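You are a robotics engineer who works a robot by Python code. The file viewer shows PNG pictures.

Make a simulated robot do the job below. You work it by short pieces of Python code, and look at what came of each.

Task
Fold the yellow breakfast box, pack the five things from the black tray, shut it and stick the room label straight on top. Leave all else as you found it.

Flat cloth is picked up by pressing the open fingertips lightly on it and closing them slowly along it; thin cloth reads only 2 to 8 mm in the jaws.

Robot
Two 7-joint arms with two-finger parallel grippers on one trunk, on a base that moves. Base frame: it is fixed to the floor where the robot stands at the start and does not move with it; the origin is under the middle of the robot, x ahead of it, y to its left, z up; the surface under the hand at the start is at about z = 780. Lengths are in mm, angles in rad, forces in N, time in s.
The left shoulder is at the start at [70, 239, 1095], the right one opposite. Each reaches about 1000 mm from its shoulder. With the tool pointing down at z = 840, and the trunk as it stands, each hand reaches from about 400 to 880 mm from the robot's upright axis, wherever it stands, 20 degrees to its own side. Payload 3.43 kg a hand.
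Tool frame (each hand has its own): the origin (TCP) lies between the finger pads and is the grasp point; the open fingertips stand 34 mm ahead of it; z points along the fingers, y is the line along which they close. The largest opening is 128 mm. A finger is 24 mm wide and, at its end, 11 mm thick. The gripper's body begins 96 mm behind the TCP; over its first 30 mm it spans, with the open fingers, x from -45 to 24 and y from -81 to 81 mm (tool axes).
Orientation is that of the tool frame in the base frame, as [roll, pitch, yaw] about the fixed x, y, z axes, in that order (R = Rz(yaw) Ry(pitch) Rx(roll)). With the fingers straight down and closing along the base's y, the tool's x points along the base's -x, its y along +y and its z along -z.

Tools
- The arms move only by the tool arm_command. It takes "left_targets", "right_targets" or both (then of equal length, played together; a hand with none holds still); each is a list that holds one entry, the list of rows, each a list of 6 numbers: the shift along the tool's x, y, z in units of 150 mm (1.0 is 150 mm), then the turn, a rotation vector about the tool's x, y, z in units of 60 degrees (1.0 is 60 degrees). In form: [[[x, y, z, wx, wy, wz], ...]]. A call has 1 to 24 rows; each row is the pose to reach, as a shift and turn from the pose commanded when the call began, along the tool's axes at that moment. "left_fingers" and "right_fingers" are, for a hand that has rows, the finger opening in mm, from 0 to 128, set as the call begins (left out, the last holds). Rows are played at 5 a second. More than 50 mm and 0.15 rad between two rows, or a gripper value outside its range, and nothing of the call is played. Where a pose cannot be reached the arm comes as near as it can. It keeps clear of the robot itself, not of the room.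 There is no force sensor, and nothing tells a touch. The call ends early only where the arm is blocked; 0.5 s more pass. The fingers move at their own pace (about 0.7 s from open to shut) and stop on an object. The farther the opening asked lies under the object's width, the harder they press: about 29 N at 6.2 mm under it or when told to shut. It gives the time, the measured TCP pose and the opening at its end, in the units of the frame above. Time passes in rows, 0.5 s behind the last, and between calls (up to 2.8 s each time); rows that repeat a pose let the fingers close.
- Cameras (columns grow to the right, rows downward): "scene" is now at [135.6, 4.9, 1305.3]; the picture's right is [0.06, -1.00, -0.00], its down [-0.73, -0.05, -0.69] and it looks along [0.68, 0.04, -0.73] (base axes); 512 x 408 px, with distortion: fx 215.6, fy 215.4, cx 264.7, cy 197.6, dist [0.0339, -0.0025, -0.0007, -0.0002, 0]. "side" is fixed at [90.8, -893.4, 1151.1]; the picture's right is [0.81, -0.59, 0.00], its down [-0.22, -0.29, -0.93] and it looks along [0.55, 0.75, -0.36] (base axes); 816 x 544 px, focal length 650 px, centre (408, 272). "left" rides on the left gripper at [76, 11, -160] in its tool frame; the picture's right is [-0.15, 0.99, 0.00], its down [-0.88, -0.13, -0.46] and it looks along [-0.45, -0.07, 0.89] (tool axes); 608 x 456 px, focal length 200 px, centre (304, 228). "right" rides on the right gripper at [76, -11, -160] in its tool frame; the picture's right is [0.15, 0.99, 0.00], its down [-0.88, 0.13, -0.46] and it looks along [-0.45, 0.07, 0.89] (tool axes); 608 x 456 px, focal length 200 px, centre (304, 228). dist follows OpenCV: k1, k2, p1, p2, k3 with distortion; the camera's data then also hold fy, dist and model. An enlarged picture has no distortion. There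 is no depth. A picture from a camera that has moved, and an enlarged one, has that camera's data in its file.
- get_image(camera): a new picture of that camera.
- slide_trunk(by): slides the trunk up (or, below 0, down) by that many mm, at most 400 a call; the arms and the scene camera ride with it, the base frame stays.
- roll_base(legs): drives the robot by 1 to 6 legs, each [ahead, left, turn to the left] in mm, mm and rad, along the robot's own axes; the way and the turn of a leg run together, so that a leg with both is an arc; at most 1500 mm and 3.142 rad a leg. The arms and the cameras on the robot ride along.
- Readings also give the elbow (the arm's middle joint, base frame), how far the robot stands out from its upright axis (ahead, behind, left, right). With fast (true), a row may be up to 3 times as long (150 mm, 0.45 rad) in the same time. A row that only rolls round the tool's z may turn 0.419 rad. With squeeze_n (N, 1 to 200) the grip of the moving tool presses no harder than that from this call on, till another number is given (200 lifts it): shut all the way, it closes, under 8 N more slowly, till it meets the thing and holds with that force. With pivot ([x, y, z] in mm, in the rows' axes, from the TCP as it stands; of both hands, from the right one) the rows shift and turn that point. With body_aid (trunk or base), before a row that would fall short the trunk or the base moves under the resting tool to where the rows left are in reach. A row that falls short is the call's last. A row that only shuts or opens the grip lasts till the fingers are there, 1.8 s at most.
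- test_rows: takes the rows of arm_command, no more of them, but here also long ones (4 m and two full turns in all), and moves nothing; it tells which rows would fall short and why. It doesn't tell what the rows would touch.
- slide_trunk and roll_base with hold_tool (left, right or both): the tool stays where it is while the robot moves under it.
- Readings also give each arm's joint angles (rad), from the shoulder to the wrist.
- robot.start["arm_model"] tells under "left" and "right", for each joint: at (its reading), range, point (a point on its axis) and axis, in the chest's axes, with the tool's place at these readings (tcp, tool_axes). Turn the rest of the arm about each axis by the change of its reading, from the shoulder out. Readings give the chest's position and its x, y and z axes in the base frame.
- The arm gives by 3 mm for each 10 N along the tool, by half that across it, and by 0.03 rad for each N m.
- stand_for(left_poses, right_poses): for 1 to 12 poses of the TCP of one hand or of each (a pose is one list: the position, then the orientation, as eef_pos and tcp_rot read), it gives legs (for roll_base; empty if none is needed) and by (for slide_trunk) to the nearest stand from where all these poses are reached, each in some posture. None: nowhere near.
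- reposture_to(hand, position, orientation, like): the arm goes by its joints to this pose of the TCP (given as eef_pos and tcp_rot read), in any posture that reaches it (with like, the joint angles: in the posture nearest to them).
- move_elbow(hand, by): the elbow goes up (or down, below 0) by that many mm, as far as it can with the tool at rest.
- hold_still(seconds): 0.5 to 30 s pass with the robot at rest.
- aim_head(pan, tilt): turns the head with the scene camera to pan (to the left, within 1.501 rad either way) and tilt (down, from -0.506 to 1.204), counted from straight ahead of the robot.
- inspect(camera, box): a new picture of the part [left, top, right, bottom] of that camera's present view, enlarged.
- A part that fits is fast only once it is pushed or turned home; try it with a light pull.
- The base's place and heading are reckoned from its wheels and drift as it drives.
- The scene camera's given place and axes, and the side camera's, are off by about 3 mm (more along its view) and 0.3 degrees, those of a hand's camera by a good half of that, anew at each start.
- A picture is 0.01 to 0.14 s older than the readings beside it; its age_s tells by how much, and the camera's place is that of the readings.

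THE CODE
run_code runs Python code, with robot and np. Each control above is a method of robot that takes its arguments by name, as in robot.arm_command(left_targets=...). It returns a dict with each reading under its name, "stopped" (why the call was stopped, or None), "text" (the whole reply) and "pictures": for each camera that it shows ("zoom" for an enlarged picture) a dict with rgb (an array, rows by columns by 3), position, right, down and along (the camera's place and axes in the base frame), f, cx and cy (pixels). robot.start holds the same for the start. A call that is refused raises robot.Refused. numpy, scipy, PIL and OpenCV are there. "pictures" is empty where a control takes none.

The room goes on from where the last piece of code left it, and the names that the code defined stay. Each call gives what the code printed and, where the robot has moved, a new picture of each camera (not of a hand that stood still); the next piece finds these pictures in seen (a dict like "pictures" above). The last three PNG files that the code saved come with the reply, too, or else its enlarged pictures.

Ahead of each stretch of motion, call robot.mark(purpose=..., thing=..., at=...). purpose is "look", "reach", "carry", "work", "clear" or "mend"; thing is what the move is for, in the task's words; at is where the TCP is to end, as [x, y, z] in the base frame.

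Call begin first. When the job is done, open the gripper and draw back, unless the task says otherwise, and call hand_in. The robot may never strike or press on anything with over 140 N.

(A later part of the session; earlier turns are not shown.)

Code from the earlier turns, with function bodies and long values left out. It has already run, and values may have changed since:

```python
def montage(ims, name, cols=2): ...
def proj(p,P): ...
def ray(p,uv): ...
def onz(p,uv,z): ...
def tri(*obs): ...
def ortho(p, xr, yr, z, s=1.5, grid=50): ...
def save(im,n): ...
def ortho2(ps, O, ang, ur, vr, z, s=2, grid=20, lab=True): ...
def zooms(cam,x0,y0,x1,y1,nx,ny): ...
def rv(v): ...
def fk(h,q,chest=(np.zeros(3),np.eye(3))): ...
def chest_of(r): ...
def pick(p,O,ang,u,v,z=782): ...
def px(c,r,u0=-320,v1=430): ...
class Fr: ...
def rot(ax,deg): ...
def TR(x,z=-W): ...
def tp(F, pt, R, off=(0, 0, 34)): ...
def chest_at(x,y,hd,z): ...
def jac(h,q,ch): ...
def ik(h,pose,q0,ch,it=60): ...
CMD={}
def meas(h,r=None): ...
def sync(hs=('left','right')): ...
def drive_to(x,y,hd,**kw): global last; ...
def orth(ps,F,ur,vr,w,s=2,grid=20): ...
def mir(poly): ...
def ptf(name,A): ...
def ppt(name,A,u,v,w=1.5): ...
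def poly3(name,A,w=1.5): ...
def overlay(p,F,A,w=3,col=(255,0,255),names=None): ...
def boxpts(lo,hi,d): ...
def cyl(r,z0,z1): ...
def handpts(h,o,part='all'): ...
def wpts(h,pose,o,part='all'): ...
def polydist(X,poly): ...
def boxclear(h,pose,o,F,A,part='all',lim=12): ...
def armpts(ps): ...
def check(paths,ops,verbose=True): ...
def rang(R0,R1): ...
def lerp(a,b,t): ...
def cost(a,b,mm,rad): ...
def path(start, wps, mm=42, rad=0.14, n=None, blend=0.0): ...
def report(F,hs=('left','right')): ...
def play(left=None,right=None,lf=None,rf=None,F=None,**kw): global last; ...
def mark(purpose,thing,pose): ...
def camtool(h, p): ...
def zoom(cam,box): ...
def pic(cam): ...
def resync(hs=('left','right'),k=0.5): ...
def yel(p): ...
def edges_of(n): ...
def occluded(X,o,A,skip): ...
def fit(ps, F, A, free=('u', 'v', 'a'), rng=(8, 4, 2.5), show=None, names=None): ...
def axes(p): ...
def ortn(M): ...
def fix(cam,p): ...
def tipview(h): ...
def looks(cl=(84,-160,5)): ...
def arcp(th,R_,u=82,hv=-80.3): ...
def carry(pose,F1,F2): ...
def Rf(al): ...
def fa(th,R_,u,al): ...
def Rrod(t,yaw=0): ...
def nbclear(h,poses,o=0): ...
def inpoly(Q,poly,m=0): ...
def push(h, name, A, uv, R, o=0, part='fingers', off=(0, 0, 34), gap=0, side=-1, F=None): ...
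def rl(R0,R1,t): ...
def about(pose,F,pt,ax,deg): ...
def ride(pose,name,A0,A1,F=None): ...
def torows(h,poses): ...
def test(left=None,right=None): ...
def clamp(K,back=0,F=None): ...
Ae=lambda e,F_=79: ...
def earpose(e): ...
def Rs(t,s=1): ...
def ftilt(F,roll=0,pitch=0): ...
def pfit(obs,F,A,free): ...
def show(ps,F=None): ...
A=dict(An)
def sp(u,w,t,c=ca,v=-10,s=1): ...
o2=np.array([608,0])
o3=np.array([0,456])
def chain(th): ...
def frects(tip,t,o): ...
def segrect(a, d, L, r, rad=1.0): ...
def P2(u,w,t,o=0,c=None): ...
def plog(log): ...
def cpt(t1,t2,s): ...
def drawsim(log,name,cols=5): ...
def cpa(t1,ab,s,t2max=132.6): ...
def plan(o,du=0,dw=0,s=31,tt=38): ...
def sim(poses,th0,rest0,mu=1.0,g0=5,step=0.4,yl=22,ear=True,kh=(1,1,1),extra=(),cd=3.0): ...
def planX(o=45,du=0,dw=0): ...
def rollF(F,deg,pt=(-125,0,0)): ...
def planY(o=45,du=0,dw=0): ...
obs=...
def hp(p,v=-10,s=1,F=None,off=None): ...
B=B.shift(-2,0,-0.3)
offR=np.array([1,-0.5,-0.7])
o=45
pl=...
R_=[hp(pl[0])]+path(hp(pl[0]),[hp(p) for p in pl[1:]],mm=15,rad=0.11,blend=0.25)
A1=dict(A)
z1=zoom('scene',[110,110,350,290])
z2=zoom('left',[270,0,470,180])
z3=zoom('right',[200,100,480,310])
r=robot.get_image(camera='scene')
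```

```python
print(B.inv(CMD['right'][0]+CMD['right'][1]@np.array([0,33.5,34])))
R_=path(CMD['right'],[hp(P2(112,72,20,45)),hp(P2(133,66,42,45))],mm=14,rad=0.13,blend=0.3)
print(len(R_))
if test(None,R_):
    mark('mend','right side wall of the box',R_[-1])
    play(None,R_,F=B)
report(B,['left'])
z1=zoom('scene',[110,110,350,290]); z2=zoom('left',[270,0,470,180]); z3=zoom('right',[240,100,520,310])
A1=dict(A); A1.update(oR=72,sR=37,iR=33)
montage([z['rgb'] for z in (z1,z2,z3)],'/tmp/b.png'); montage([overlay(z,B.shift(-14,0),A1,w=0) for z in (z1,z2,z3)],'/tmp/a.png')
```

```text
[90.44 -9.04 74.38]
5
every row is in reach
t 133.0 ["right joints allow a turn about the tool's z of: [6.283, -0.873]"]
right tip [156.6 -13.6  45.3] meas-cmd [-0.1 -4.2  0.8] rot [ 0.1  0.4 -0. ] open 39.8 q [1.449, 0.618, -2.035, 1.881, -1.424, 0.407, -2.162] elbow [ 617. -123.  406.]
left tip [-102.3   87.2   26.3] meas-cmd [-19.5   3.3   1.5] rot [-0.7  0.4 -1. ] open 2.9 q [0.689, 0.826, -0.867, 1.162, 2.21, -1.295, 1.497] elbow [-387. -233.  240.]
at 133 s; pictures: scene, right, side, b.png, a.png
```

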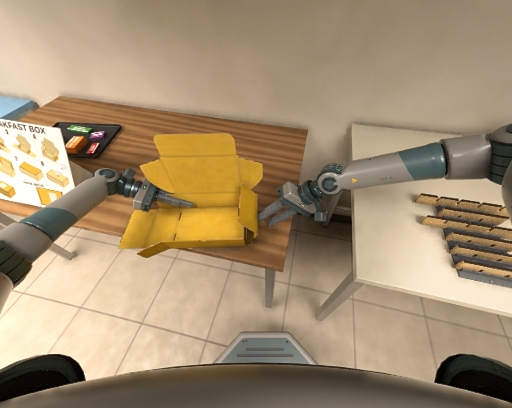

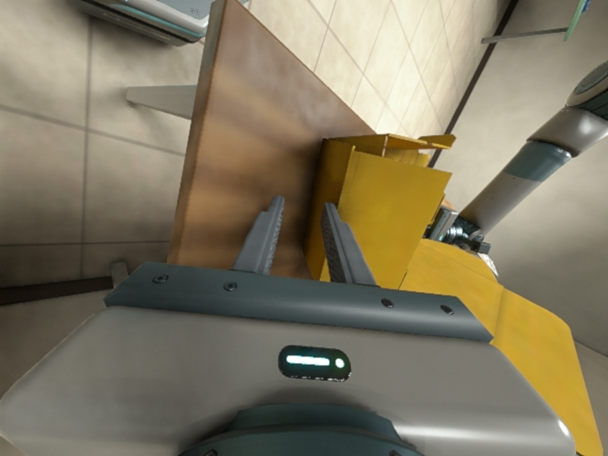

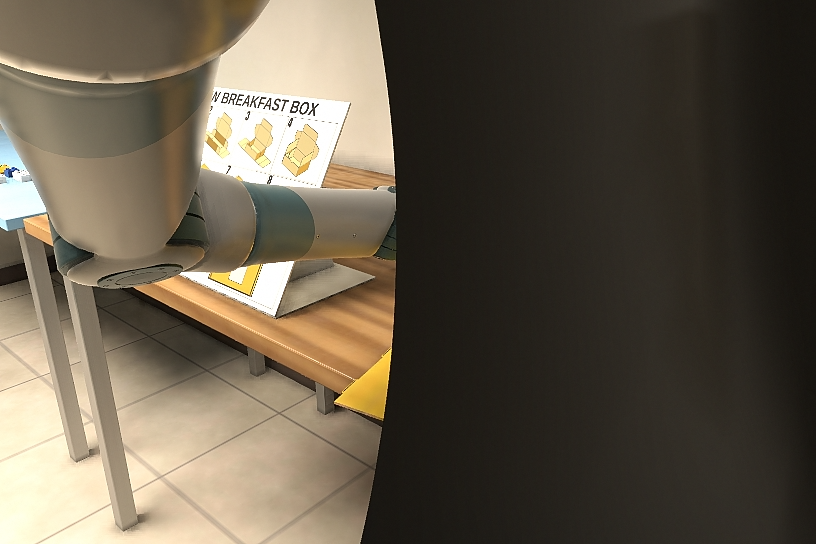

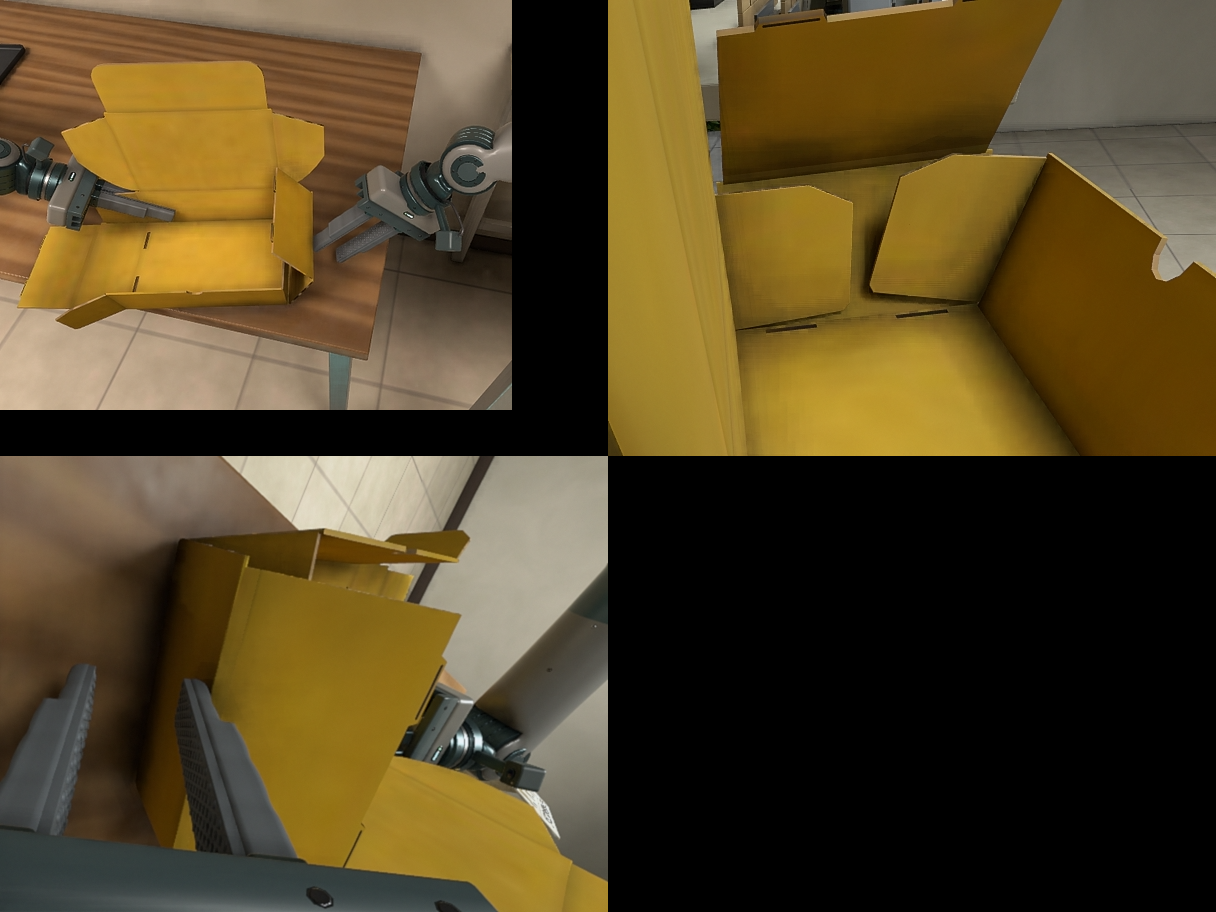

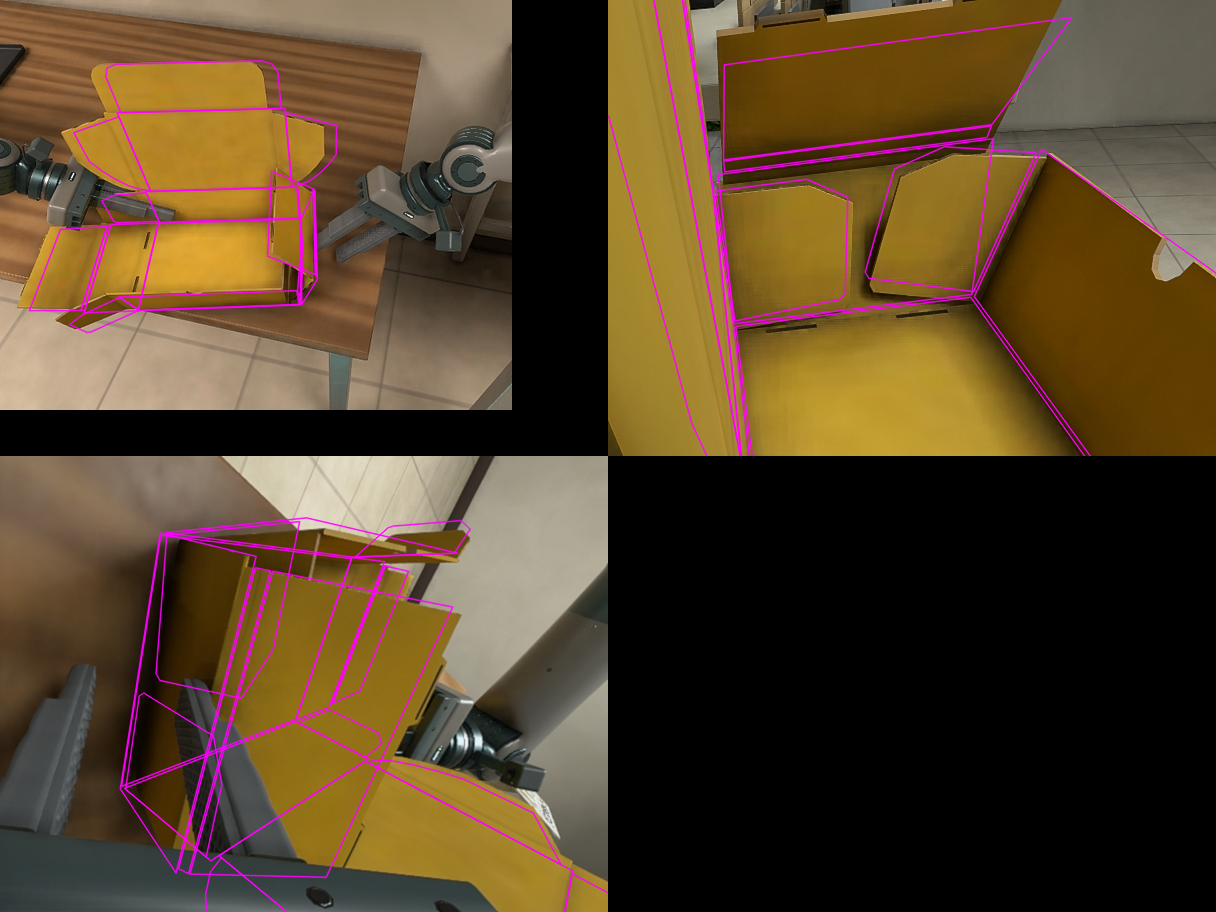

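```python
resync(['left'],0.7); resync(['right'],0.5)
obs=[(z2,'floor',(119.4,-27,3),np.array((897,317))-o2),(z2,'floor',(119.4,-60.5,3),np.array((948,311))-o2),(z2,'floor',(119.4,27,3),np.array((817,326))-o2),(z2,'floor',(119.4,60.5,3),np.array((767,331))-o2),
(z1,'floor',(-119.4,60.5,3),np.array((149,232))),(z1,'floor',(-119.4,27,3),np.array((145.5,248))),(z1,'floor',(-119.4,-27,3),np.array((138.5,276))),(z1,'floor',(-119.4,-60.5,3),np.array((135,291))),
(z3,'F',(123,-162,1.5),np.array((322,530))-o3),(z2,'F',(123,-162,1.5),np.array((1050,154))-o2),
(z3,'oR',(207.7,-83,1.5),np.array((247,556))-o3),(z3,'iR',(293,-76,0),np.array((461,615))-o3),(z2,'iR',(293,76,0),np.array((717,30))-o2),(z3,'oR',(125.3,-83,0),np.array((180,540))-o3)]
A1=dict(A); A1.update(oR=60,sR=37,iR=33)
B1,A1=pfit(obs,B.shift(-33,0),A1,['u','v','a','r','F','oR','iR'])
B2,A2=fit([z1,z3],B1,A1,['u','v','a','K','F'],rng=(5,3),show='/tmp/a.png',names=['F','lid','tuck','wL','wR','oL','iL','eFL'])
P,R=meas('right'); print(B1.inv(P+R@np.array([0,31,34])))
def planZ(o=58,du=0,dw=0,t=42):
    f=lambda u,w,t,o_=o,c=None: P2(u+du,w+dw,t,o_,c)
    pl=[P2(163,66,42,40)]
    pl+=[f(148,74,t),f(141,90,t),f(133,105,t),f(112,111,t),f(137,58,t-2,o,'cB'),f(131,55,33,o,'cB'),f(130,51,23,o,'cB'),f(130,48,12,o,'cB'),f(130,46,0,o,'cB')]
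    return pl
for mu,kh,du,dw in ((0.02,(1,1,1),0,0),(0.02,(1,.6,.6),4,4),(1.0,(1,1,1),0,0),(1.2,(1,.6,.6),-3,-4)):
    pl=planZ(58,du,dw); lg,th,rs=sim(pl,[58,37,33],[47,37,33],mu,kh=kh,tab=-20,g0=1); print(mu,rs.round()); plog(lg)
    if du==4: drawsim(lg,'/tmp/b.png')
    if du==-3: drawsim(lg,'/tmp/c.png')
```

```text
pfit {'u': 3.0, 'v': 3.1, 'a': -0.7, 'r': -0.4, 'F': 78.7, 'oR': 58.8, 'iR': 30.2} res 6.2
fit {'u': np.float64(-2.15), 'v': np.float64(-1.21), 'a': np.float64(-0.02), 'K': np.float64(0.28), 'F': np.float64(1.2)} n 137 med 0.86 {'K': np.float64(87.6), 'F': np.float64(79.9)}
[164.37 -14.84  65.01]
0.02 [47. 37. 33.]
   [68. 38. 33.] abs 139.0 [(0, 0, 76, 25.0, 0.0), (1, 0, 0, 25.0, 0.0), (2, 0, 0, 0.5, -0.0), 25.0]
   [76. 40. 33.] abs 150.0 [(1, 0, 6, 0.5, -0.0), (2, 0, 0, 0.5, -0.0), 25.0]
   [57. 46. 41.] abs 145.0 [(2, 0, 35, 0.4, -0.0), 1.4]
   [60. 48. 44.] abs 152.0 [(0, 2, 75, 0.1, 0.0), (2, 0, 52, 0.3, 0.0), 0.4]
   [79. 48. 43.] abs 171.0 [(0, 2, 58, 0.7, 0.0), (2, 0, 46, 0.4, 0.0), 0.7]
   [85. 51. 46.] abs 183.0 [(0, 2, 54, 0.9, 0.0), (2, 0, 46, 0.5, -0.0), 0.9]
   [86. 58. 53.] abs 196.0 [(0, 2, 50, 1.0, 0.0), (2, 0, 52, 0.7, -0.0), 1.0]
   [86. 64. 58.] abs 208.0 [(0, 2, 48, 1.1, 0.0), (2, 0, 59, 0.7, -0.0), 1.1]
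   [88. 68. 63.] abs 219.0 [(0, 2, 82, 0.4, 0.0), (1, 2, 0, 0.4, 0.0), (2, 0, 65, 0.8, -0.0), 2.1]
0.02 [47. 37. 35.]
   [68. 39. 33.] abs 140.0 [(0, 0, 81, 25.0, 0.0), (1, 0, 1, 25.0, 0.0), (2, 0, 0, 0.5, -0.0), 25.0]
   [65. 45. 36.] abs 146.0 [(2, 0, 6, 1.0, -0.0), 25.0]
   [52. 45. 40.] abs 138.0 [(2, 0, 52, 0.1, -0.0), 0.9]
   [59. 46. 41.] abs 146.0 [(0, 2, 80, 0.2, 0.0), (2, 0, 53, 0.1, 0.0), 0.2]
   [76. 47. 42.] abs 166.0 [(0, 2, 63, 0.7, 0.0), (2, 0, 47, 0.2, 0.0), 0.7]
   [81. 51. 45.] abs 178.0 [(0, 2, 59, 0.8, 0.0), (2, 0, 48, 0.3, -0.0), 0.8]
   [82. 57. 52.] abs 191.0 [(0, 2, 55, 0.9, 0.0), (2, 0, 53, 0.4, -0.0), 0.9]
   [83. 55. 67.] abs 204.0 [(2, 0, 59, 1.5, -0.0), (2, 4, 11, 5.0, -0.3), 5.8]
   [86. 63. 68.] abs 217.0 [(2, 0, 62, 0.8, -0.0), (2, 4, 7, 2.3, -0.3), 4.8]
1.0 [47. 37. 33.]
   [68. 37. 33.] abs 138.0 [(0, 0, 76, 25.0, 0.0), (1, 0, 0, 25.0, 0.0), (2, 0, 0, 0.8, -1.0), 25.0]
   [77. 39. 33.] abs 150.0 [(1, 0, 6, 0.7, -0.5), 25.0]
   [67. 41. 36.] abs 145.0 [(2, 0, 20, 0.2, -1.0), 2.4]
   [68. 44. 39.] abs 151.0 [(2, 0, 41, 0.3, -1.0), 0.3]
   [79. 48. 44.] abs 171.0 [(0, 2, 58, 1.3, 1.0), (2, 0, 46, 0.4, 1.0), 1.3]
   [85. 52. 46.] abs 183.0 [(0, 2, 54, 0.1, 1.0), (2, 0, 46, 0.5, -1.0), 1.1]
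   [87. 58. 51.] abs 197.0 [(2, 0, 50, 0.6, -1.0), 0.6]
   [87. 65. 57.] abs 208.0 [(2, 0, 58, 0.7, -1.0), 0.7]
   [88. 69. 62.] abs 219.0 [(0, 2, 82, 0.1, 1.0), (1, 2, 0, 0.1, 1.0), (2, 0, 65, 0.8, -1.0), 0.8]
1.2 [47. 37. 33.]
   [67. 40. 33.] abs 141.0 [(0, 0, 71, 25.0, 0.0), (1, 0, 0, 25.0, 0.0), (2, 0, 0, 0.3, 1.2), 25.0]
   [81. 37. 33.] abs 151.0 [(1, 0, 3, 4.1, 1.2), 25.0]
   [76. 43. 35.] abs 154.0 [(2, 0, 8, 0.4, -1.1), 2.8]
   [67. 48. 42.] abs 158.0 [(2, 0, 42, 0.2, -1.2), 0.4]
   [82. 49. 46.] abs 177.0 [(0, 2, 54, 1.5, 1.2), (2, 0, 45, 0.3, 1.2), 1.5]
   [88. 53. 47.] abs 188.0 [(0, 2, 50, 0.6, 1.2), (0, 4, 5, 0.2, 0.0), (2, 0, 45, 0.3, -1.2), 1.4]
   [89. 60. 52.] abs 201.0 [(0, 2, 46, 0.7, 1.2), (0, 4, 5, 1.3, 0.0), (2, 0, 51, 0.4, -1.2), 1.3]
   [89. 65. 57.] abs 212.0 [(0, 2, 43, 0.8, 1.2), (0, 4, 5, 1.4, 0.0), (2, 0, 59, 0.4, -1.2), 1.4]
   [90. 70. 62.] abs 222.0 [(0, 2, 80, 0.2, 1.2), (0, 3, 82, 0.2, 1.2), (0, 4, 5, 1.9, 0.0), (1, 3, 0, 0.1, 1.2), (2, 0, 68, 0.5, -1.2), 1.9]
at 133 s; pictures: a.png, b.png, c.png
```

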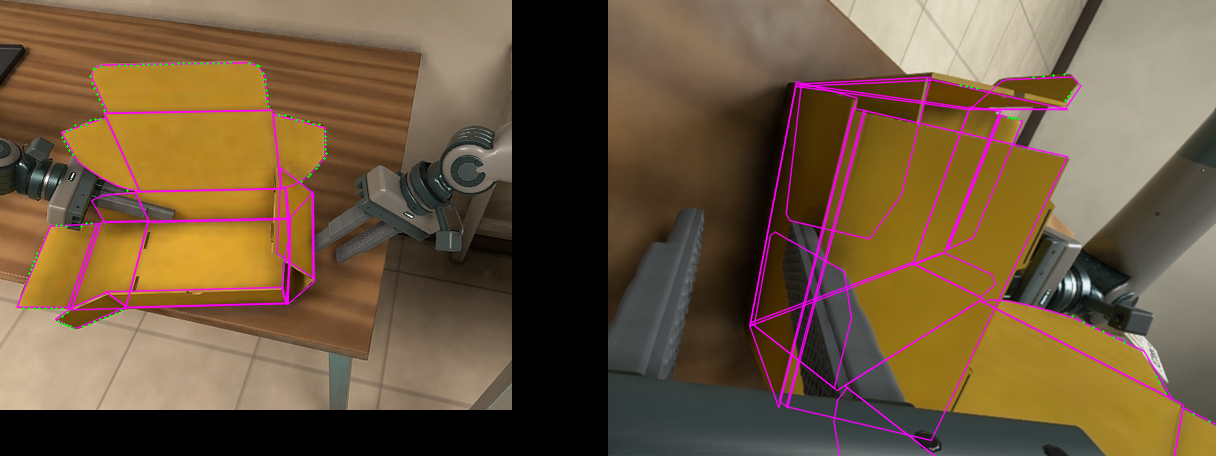

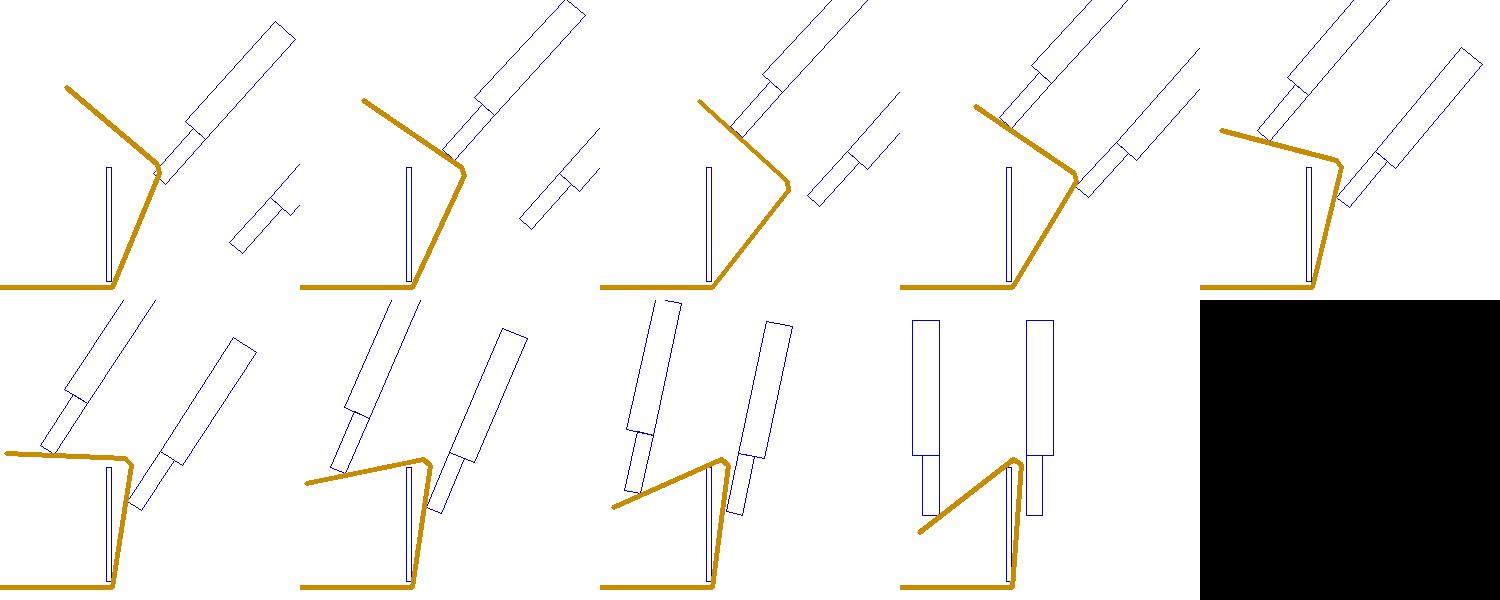

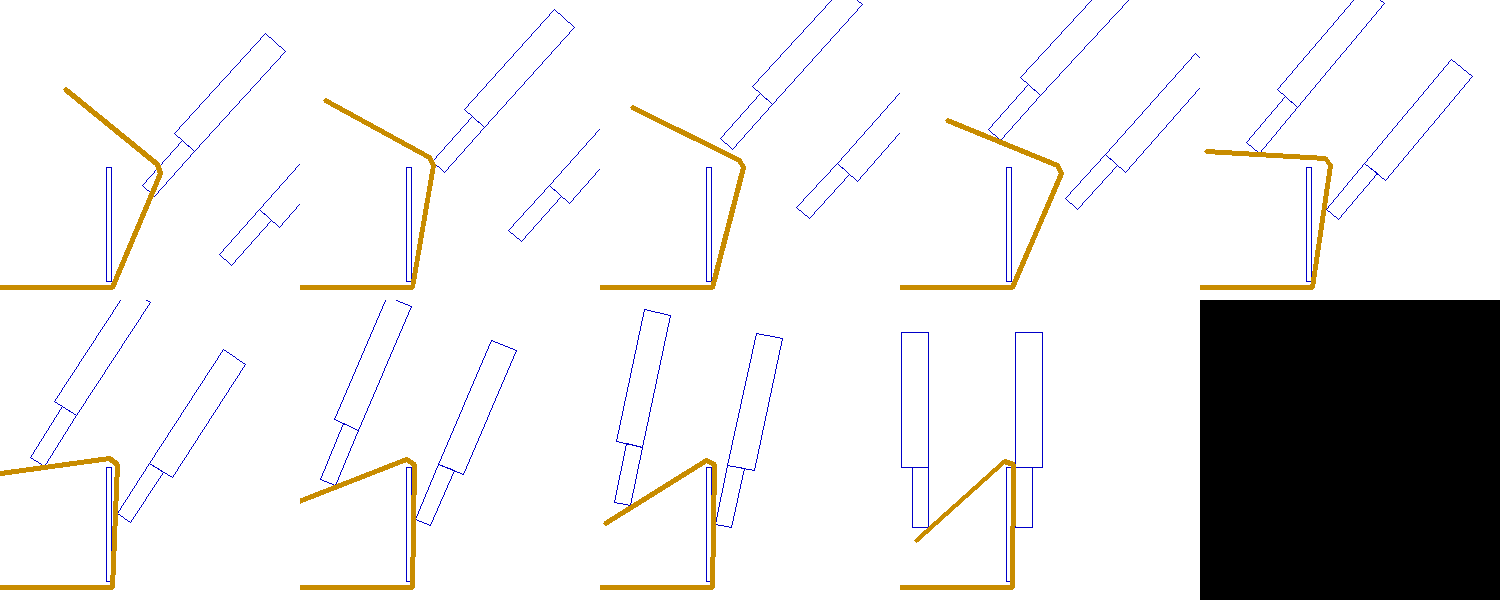

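```python
B=B.shift(-33,0).shift(2,2.3,-0.7); A.update(F=79,K=87.5,oR=59,sR=37,iR=32); offR=np.array([0.3,0,-0.5])
o=66
pl=[P2(152,74,45,o),P2(145,90,47,o),P2(137,104,48,o),P2(120,109,48,o),P2(146,50,44,o,'cB')]
for mu,kh,du,dw in ((0.02,(1,.6,.6),4,4),(1.2,(1,1,1),-3,-4)):
    lg,th,rs=sim([P2(166,66,42,40)]+[(p[0]+[du,dw],p[1],p[2]) for p in pl],[56,37,33],[47,37,33],mu,kh=kh,tab=-20,g0=1); plog(lg)
R_=[hp(pl[0])]+path(hp(pl[0]),[hp(p) for p in pl[1:]],mm=13,rad=0.11,blend=0.2)
print(len(R_),nbclear('right',R_,o)); print(B.inv(CMD['right'][0]).round(1)); show(R_)
if test(None,R_):
    mark('work','right inner wall of the box',R_[-1])
    play(None,R_,rf=o,F=B)
report(B,['left'])
z1=zoom('scene',[110,110,350,290]); z2=zoom('left',[270,0,470,180]); z3=zoom('right',[200,100,480,310])
A1=dict(A); A1.update(oR=69,sR=48,iR=44)
montage([z['rgb'] for z in (z1,z2,z3)],'/tmp/b.png'); montage([overlay(z,B,A1,w=0) for z in (z1,z2,z3)],'/tmp/a.png')
```

```text
[65. 38. 33.] abs 137.0 [(0, 0, 82, 25.0, 0.0), (1, 0, 2, 25.0, 0.0), (2, 0, 0, 0.4, -0.0), 25.0]
   [62. 44. 36.] abs 143.0 [(2, 0, 8, 0.8, -0.0), 25.0]
   [52. 45. 40.] abs 137.0 [(2, 0, 39, 0.2, -0.0), 0.7]
   [53. 48. 43.] abs 145.0 [(2, 0, 53, 0.2, -0.0), 0.2]
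   [66. 51. 46.] abs 163.0 [(0, 2, 59, 0.4, 0.0), (2, 0, 57, 0.2, 0.0), 0.4]
   [65. 39. 33.] abs 137.0 [(0, 0, 73, 25.0, 0.0), (1, 0, 0, 25.0, 0.0), (2, 0, 0, 0.3, 1.2), 25.0]
   [78. 40. 33.] abs 151.0 [(1, 0, 3, 0.8, -0.1), 25.0]
   [72. 40. 35.] abs 146.0 [(2, 0, 9, 0.3, -1.2), 2.2]
   [80. 43. 37.] abs 161.0 [(2, 0, 15, 0.4, -1.2), 0.7]
   [91. 47. 40.] abs 179.0 [(2, 0, 24, 0.6, -1.2), 27.5]
7 144.2
[210.7 -13.4  70.4]
[206.9 -10.   67.4] [-0.71 -0.   -0.71] [-0.71 -0.    0.71]
[200.9 -10.   79. ] [-0.73 -0.   -0.69] [-0.69  0.    0.73]
[194.2 -10.   90.1] [-0.74 -0.   -0.67] [-0.67 -0.    0.74]
[184.  -10.   96.7] [-0.74 -0.   -0.67] [-0.67  0.    0.74]
[171.5 -10.   99.4] [-0.74  0.   -0.67] [-0.67  0.    0.74]
[158.5 -10.   98.6] [-0.72 -0.   -0.7 ] [-0.7   0.    0.72]
[145.6 -10.   97.9] [-0.69 -0.   -0.72] [-0.72  0.    0.69]
every row is in reach
t 134.9 ["right joints allow a turn about the tool's z of: [6.283, -1.047]"]
right tip [122.8  -8.1  73. ] meas-cmd [ 1.   1.9 -0.5] rot [0.3 0.2 0.3] open 65.8 q [1.513, 0.482, -2.059, 1.871, -1.492, 0.346, -1.965] elbow [598. -86. 433.]
left tip [-72.1  84.1  26.1] meas-cmd [ 0.2 -0.  -0.1] rot [-0.2  0.2 -0.2] open 2.9 q [0.689, 0.826, -0.867, 1.164, 2.208, -1.292, 1.499] elbow [-353. -240.  240.]
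at 135 s; pictures: scene, right, side, b.png, a.png
```

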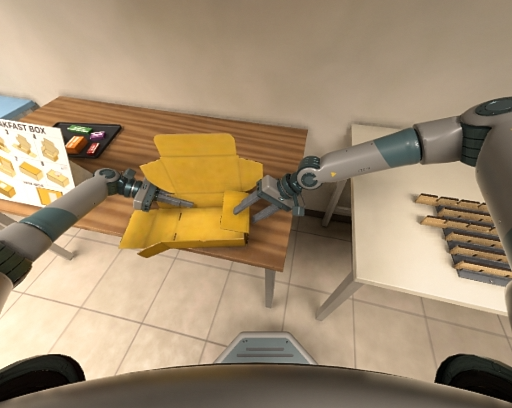

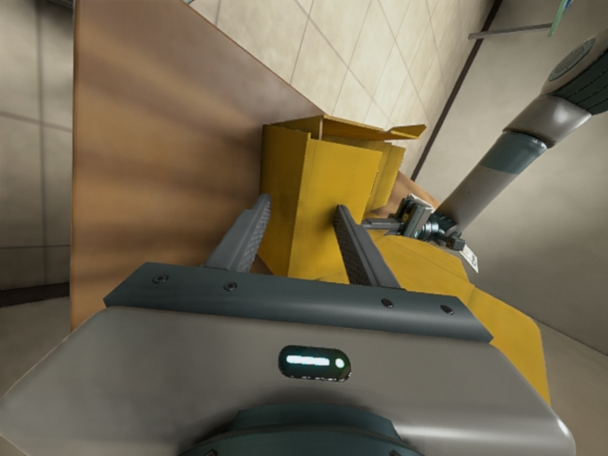

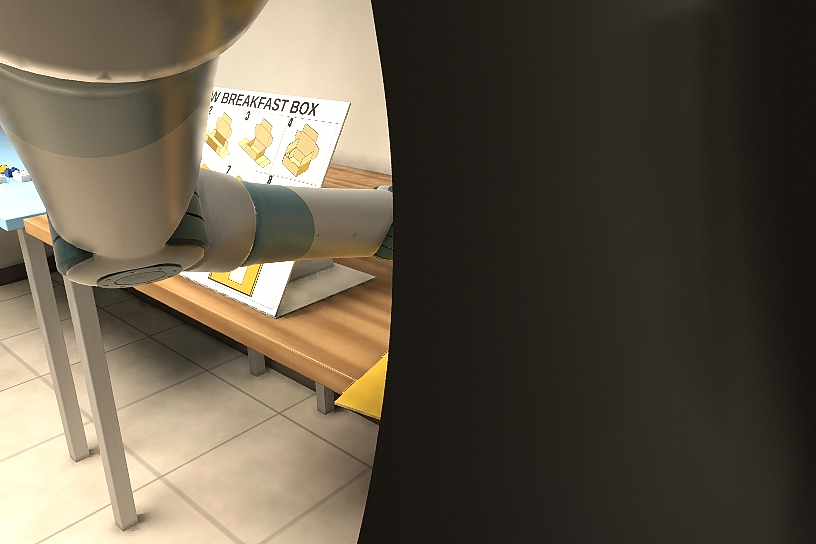

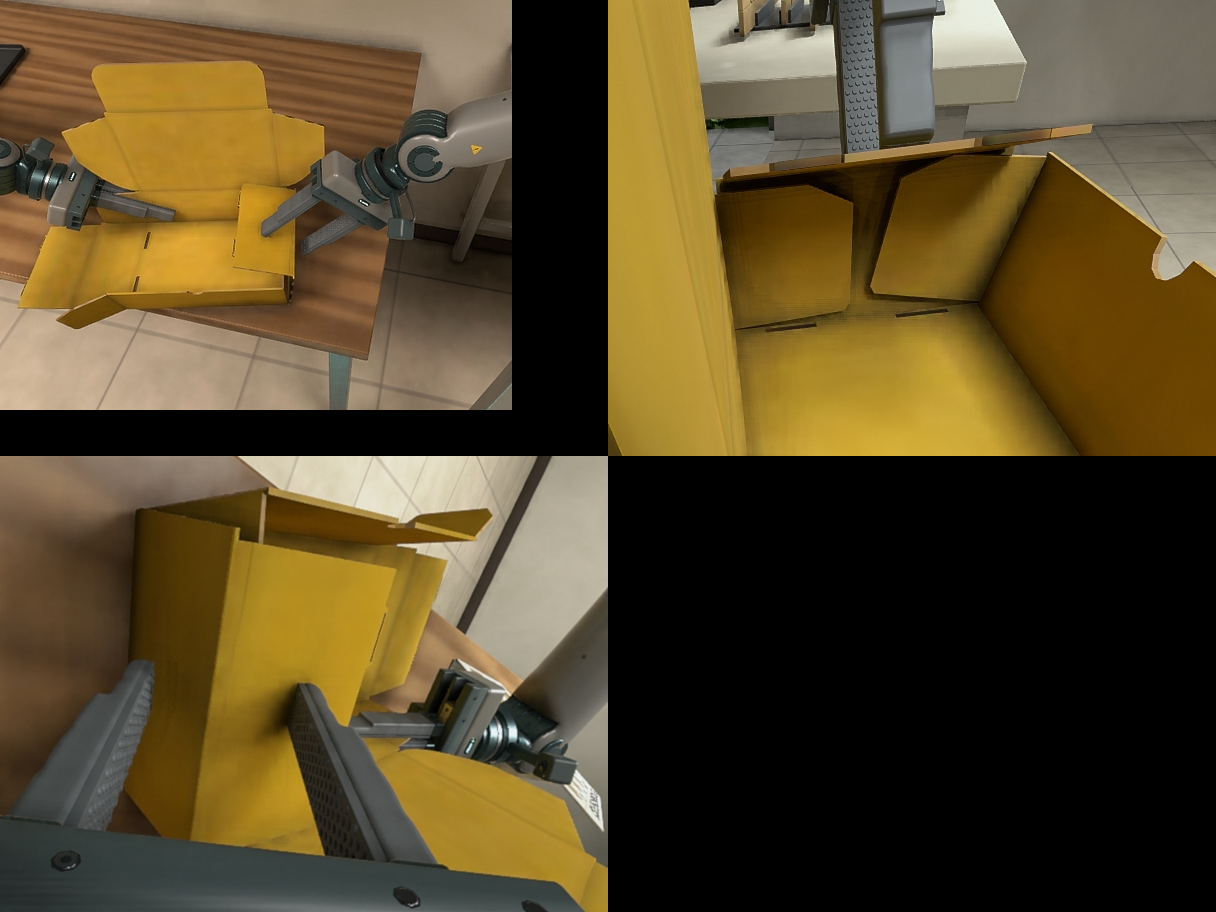

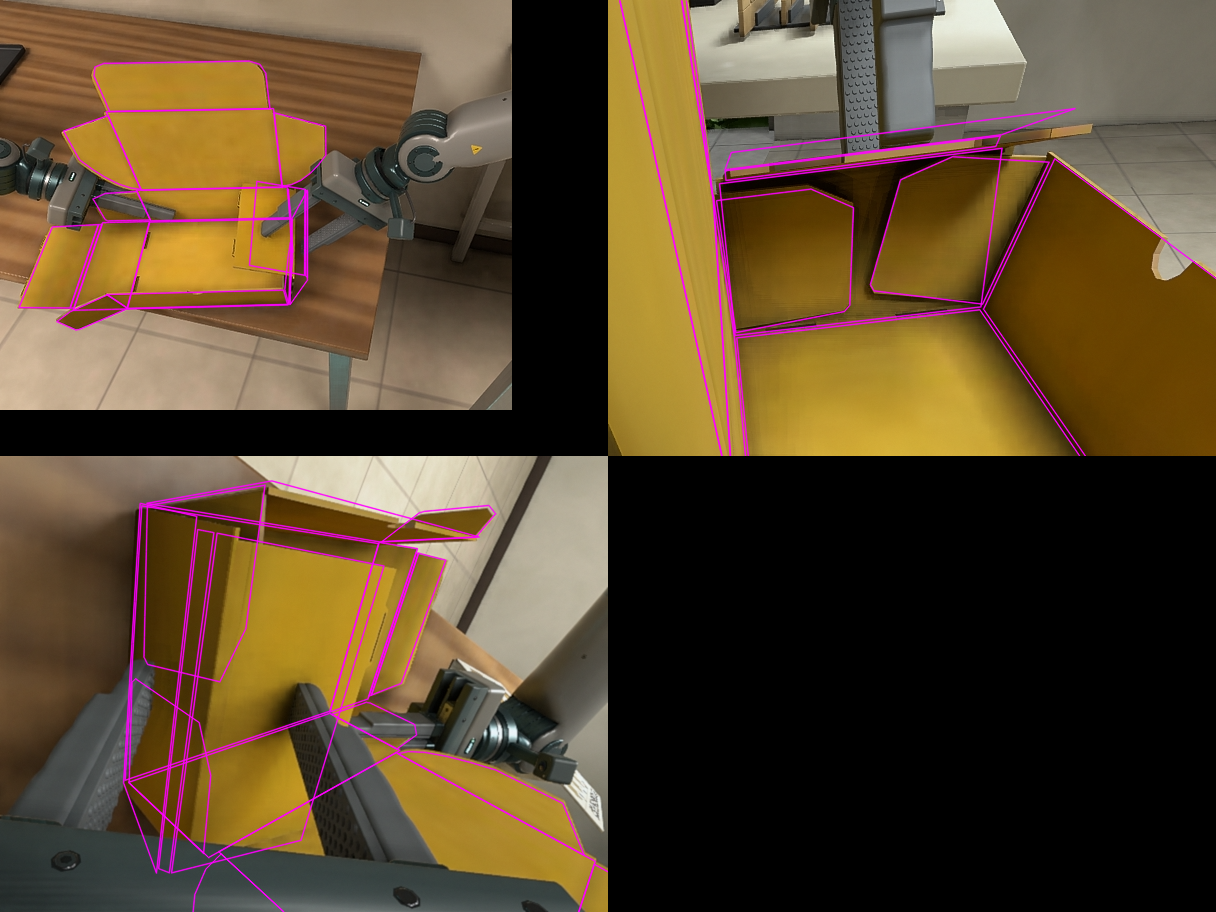

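```python
o=48; offR=np.array([0.6,0.8,-0.5])
pl=[P2(137,55,40,o,'cB'),P2(131,56,31,o,'cB'),P2(130,52,20,o,'cB'),P2(130,48,10,o,'cB'),P2(130,44,0,o,'cB')]
R_=path(CMD['right'],[hp(p) for p in pl],mm=11,rad=0.10,blend=0.2)
print(len(R_)); show(R_)
if test(None,R_):
    mark('work','right inner wall of the box',R_[-1])
    play(None,R_,rf=o,F=B)
report(B,['left'])
z1=zoom('scene',[110,110,350,290]); z2=zoom('left',[270,0,470,180]); z3=zoom('right',[200,100,480,310])
A1=dict(A); A1.update(oR=88,sR=73,iR=68)
montage([z['rgb'] for z in (z1,z2,z3)],'/tmp/b.png'); montage([overlay(z,B,A1,w=0) for z in (z1,z2,z3)],'/tmp/a.png')
```

```text
8
[137.8 -10.8  97.1] [-0.62 -0.   -0.78] [-0.78  0.    0.62]
[130.1 -10.8  97.8] [-0.54  0.   -0.84] [-0.84 -0.    0.54]
[124.5 -10.8  96.3] [-0.46 -0.   -0.89] [-0.89  0.    0.46]
[120.1 -10.8  93.6] [-0.37 -0.   -0.93] [-0.93 -0.    0.37]
[116.1 -10.8  90.4] [-0.28 -0.   -0.96] [-0.96  0.    0.28]
[112.4 -10.8  86.8] [-0.19 -0.   -0.98] [-0.98 -0.    0.19]
[108.8 -10.8  82.7] [-0.1 -0.  -1. ] [-1.   0.   0.1]
[105.4 -10.8  78.5] [-0. -0. -1.] [-1.  0.  0.]
every row is in reach
STOPPED stopped in row 8 (right hand): the arm was blocked; the commanded pose is now the measured one time_s: 137.1
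left_eef_pos: [595.2, -472.6, 819.8]
left_tcp_rot: [3.029, -1.099, -1.003]
left_opening: 3.0
left_joint angles: [0.698, 0.826, -0.869, 1.159, 2.21, -1.3, 1.506]
left_elbow: [192.2, -391.3, 1016.7]
right_eef_pos: [608.7, -706.9, 891.1]
right_tcp_rot: [2.976, 0.0, -2.669]
right_opening: 48.1
right_joint angles: [1.775, 0.072, -2.161, 1.747, -1.438, 0.812, -1.607]
right_elbow: [713.3, -1010.2, 1311.4]
right joints allow a turn about the tool's z of: [4.887, -1.396]
trunk travel left (down, up): [-724.0, 216.0]
robot x, y, heading: [164.1, -1002.5, 0.437]
stands out: [679.0, 299.0, 621.0, 318.0]
chest position: [168.6, -997.3, 1242.4]
chest axes: [[0.906, 0.4233, -0.0028], [-0.4233, 0.906, 0.0003], [0.0027, 0.0009, 1.0]]
head pan, tilt: [0.002, 0.899]
stopped in row 8 (right hand): the arm was blocked; the commanded pose is now the measured one
left tip [-73.9  85.   24.4] meas-cmd [-1.5  1.  -1.7] rot [-0.4  0.3 -0.3] open 3.0 q [0.698, 0.826, -0.869, 1.159, 2.21, -1.3, 1.506] elbow [-357. -238.  237.]
right tip [105.7  -7.2  77.6] meas-cmd [0. 0. 0.] rot [0. 0. 0.] open 48.1 q [1.775, 0.072, -2.161, 1.747, -1.438, 0.812, -1.607] elbow [429. -49. 531.]
left tip [-73.9  85.   24.4] meas-cmd [-1.5  1.  -1.7] rot [-0.4  0.3 -0.3] open 3.0 q [0.698, 0.826, -0.869, 1.159, 2.21, -1.3, 1.506] elbow [-357. -238.  237.]
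at 137 s; pictures: scene, right, side, b.png, a.png
```

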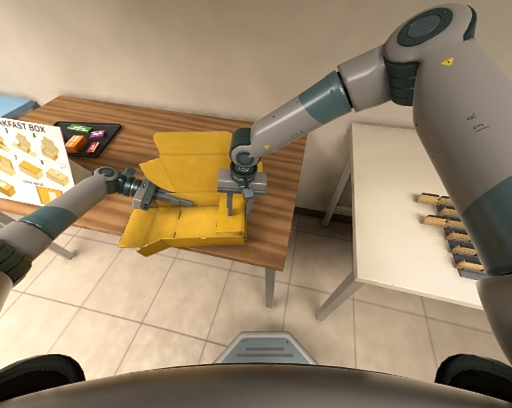

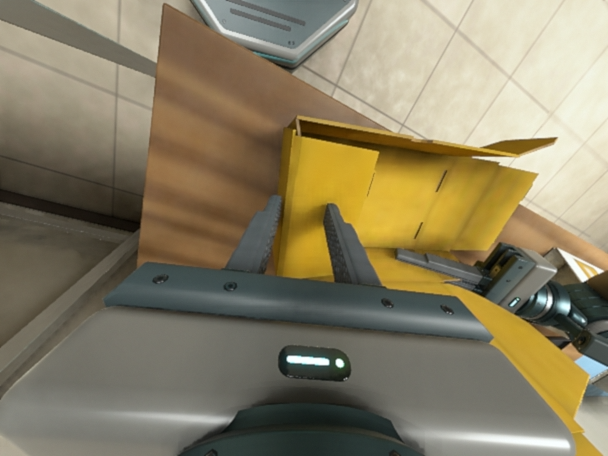

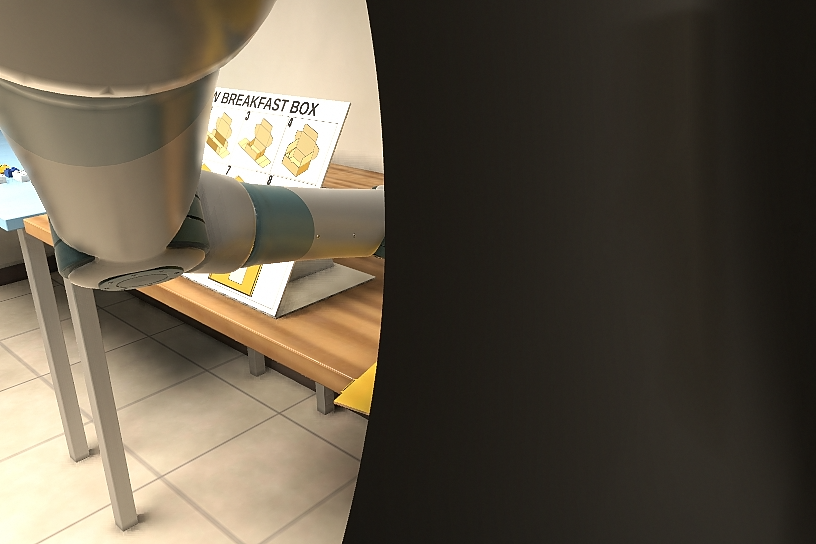

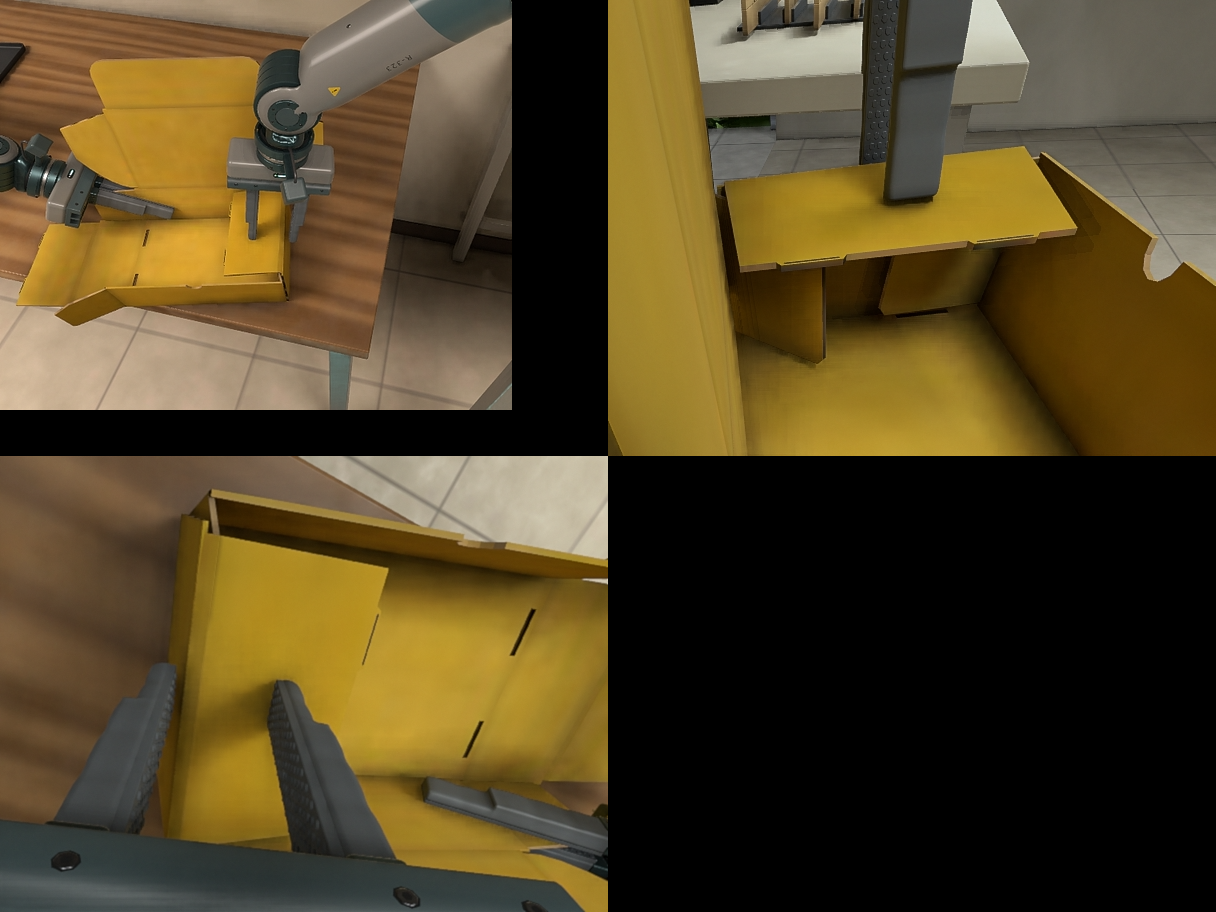

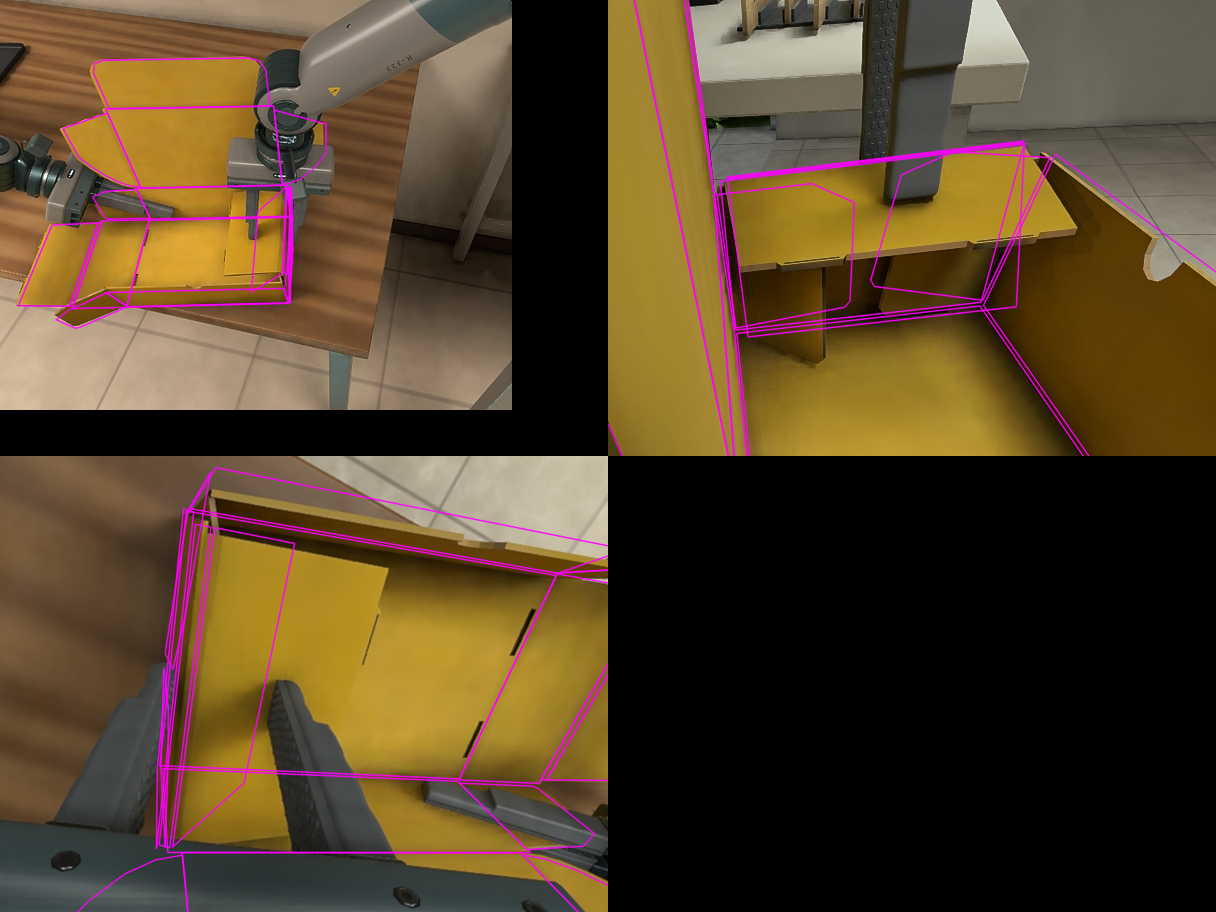

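```python
resync(['left'],0.7); offR=np.array([0,0,0.])
o=48
pl=[P2(85,88,16,o,'ci'),P2(95,93.5,34,o,'ci')]
R_=path(CMD['right'],[hp(p) for p in pl],mm=11,rad=0.12,blend=0.2)
print(len(R_)); show(R_)
if test(None,R_):
    mark('mend','right inner wall of the box',R_[-1])
    play(None,R_,F=B)
report(B,['left'])
def views(A1,name='/tmp/b.png',F=None):
    global z1,z2,z3
    z1=zoom('scene',[110,110,350,290]); z2=zoom('left',[280,20,450,150]); z3=zoom('right',[200,100,480,310])
    montage([z['rgb'] for z in (z1,z2,z3)]+[overlay(z3,F or B,A1,w=0)],name)
A1=dict(A); A1.update(oR=83,sR=50,iR=42); views(A1)
```

```text
4
[117.1  -9.7 113.7] [-0.27 -0.   -0.96] [-0.96 -0.    0.27]
[122.7 -10.  112.2] [-0.37 -0.   -0.93] [-0.93  0.    0.37]
[128.3 -10.  110.2] [-0.47  0.   -0.88] [-0.88 -0.    0.47]
[133.9 -10.  108.3] [-0.56 -0.   -0.83] [-0.83 -0.    0.56]
every row is in reach
t 140.1 ["right joints allow a turn about the tool's z of: [4.712, -1.222]"]
right tip [116.4  -8.1  78.2] meas-cmd [ 0.9  1.7 -1.5] rot [ 0.2 -1.1 -0.3] open 46.0 q [1.655, 0.351, -2.136, 1.888, -1.618, 0.463, -1.663] elbow [549. -61. 479.]
left tip [-74.1  85.1  24.3] meas-cmd [-0.2  0.1 -0.1] rot [-0.2  0.3  0. ] open 2.6 q [0.696, 0.827, -0.869, 1.157, 2.208, -1.3, 1.504] elbow [-353. -235.  240.]
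at 140 s; pictures: scene, right, side, b.png
```

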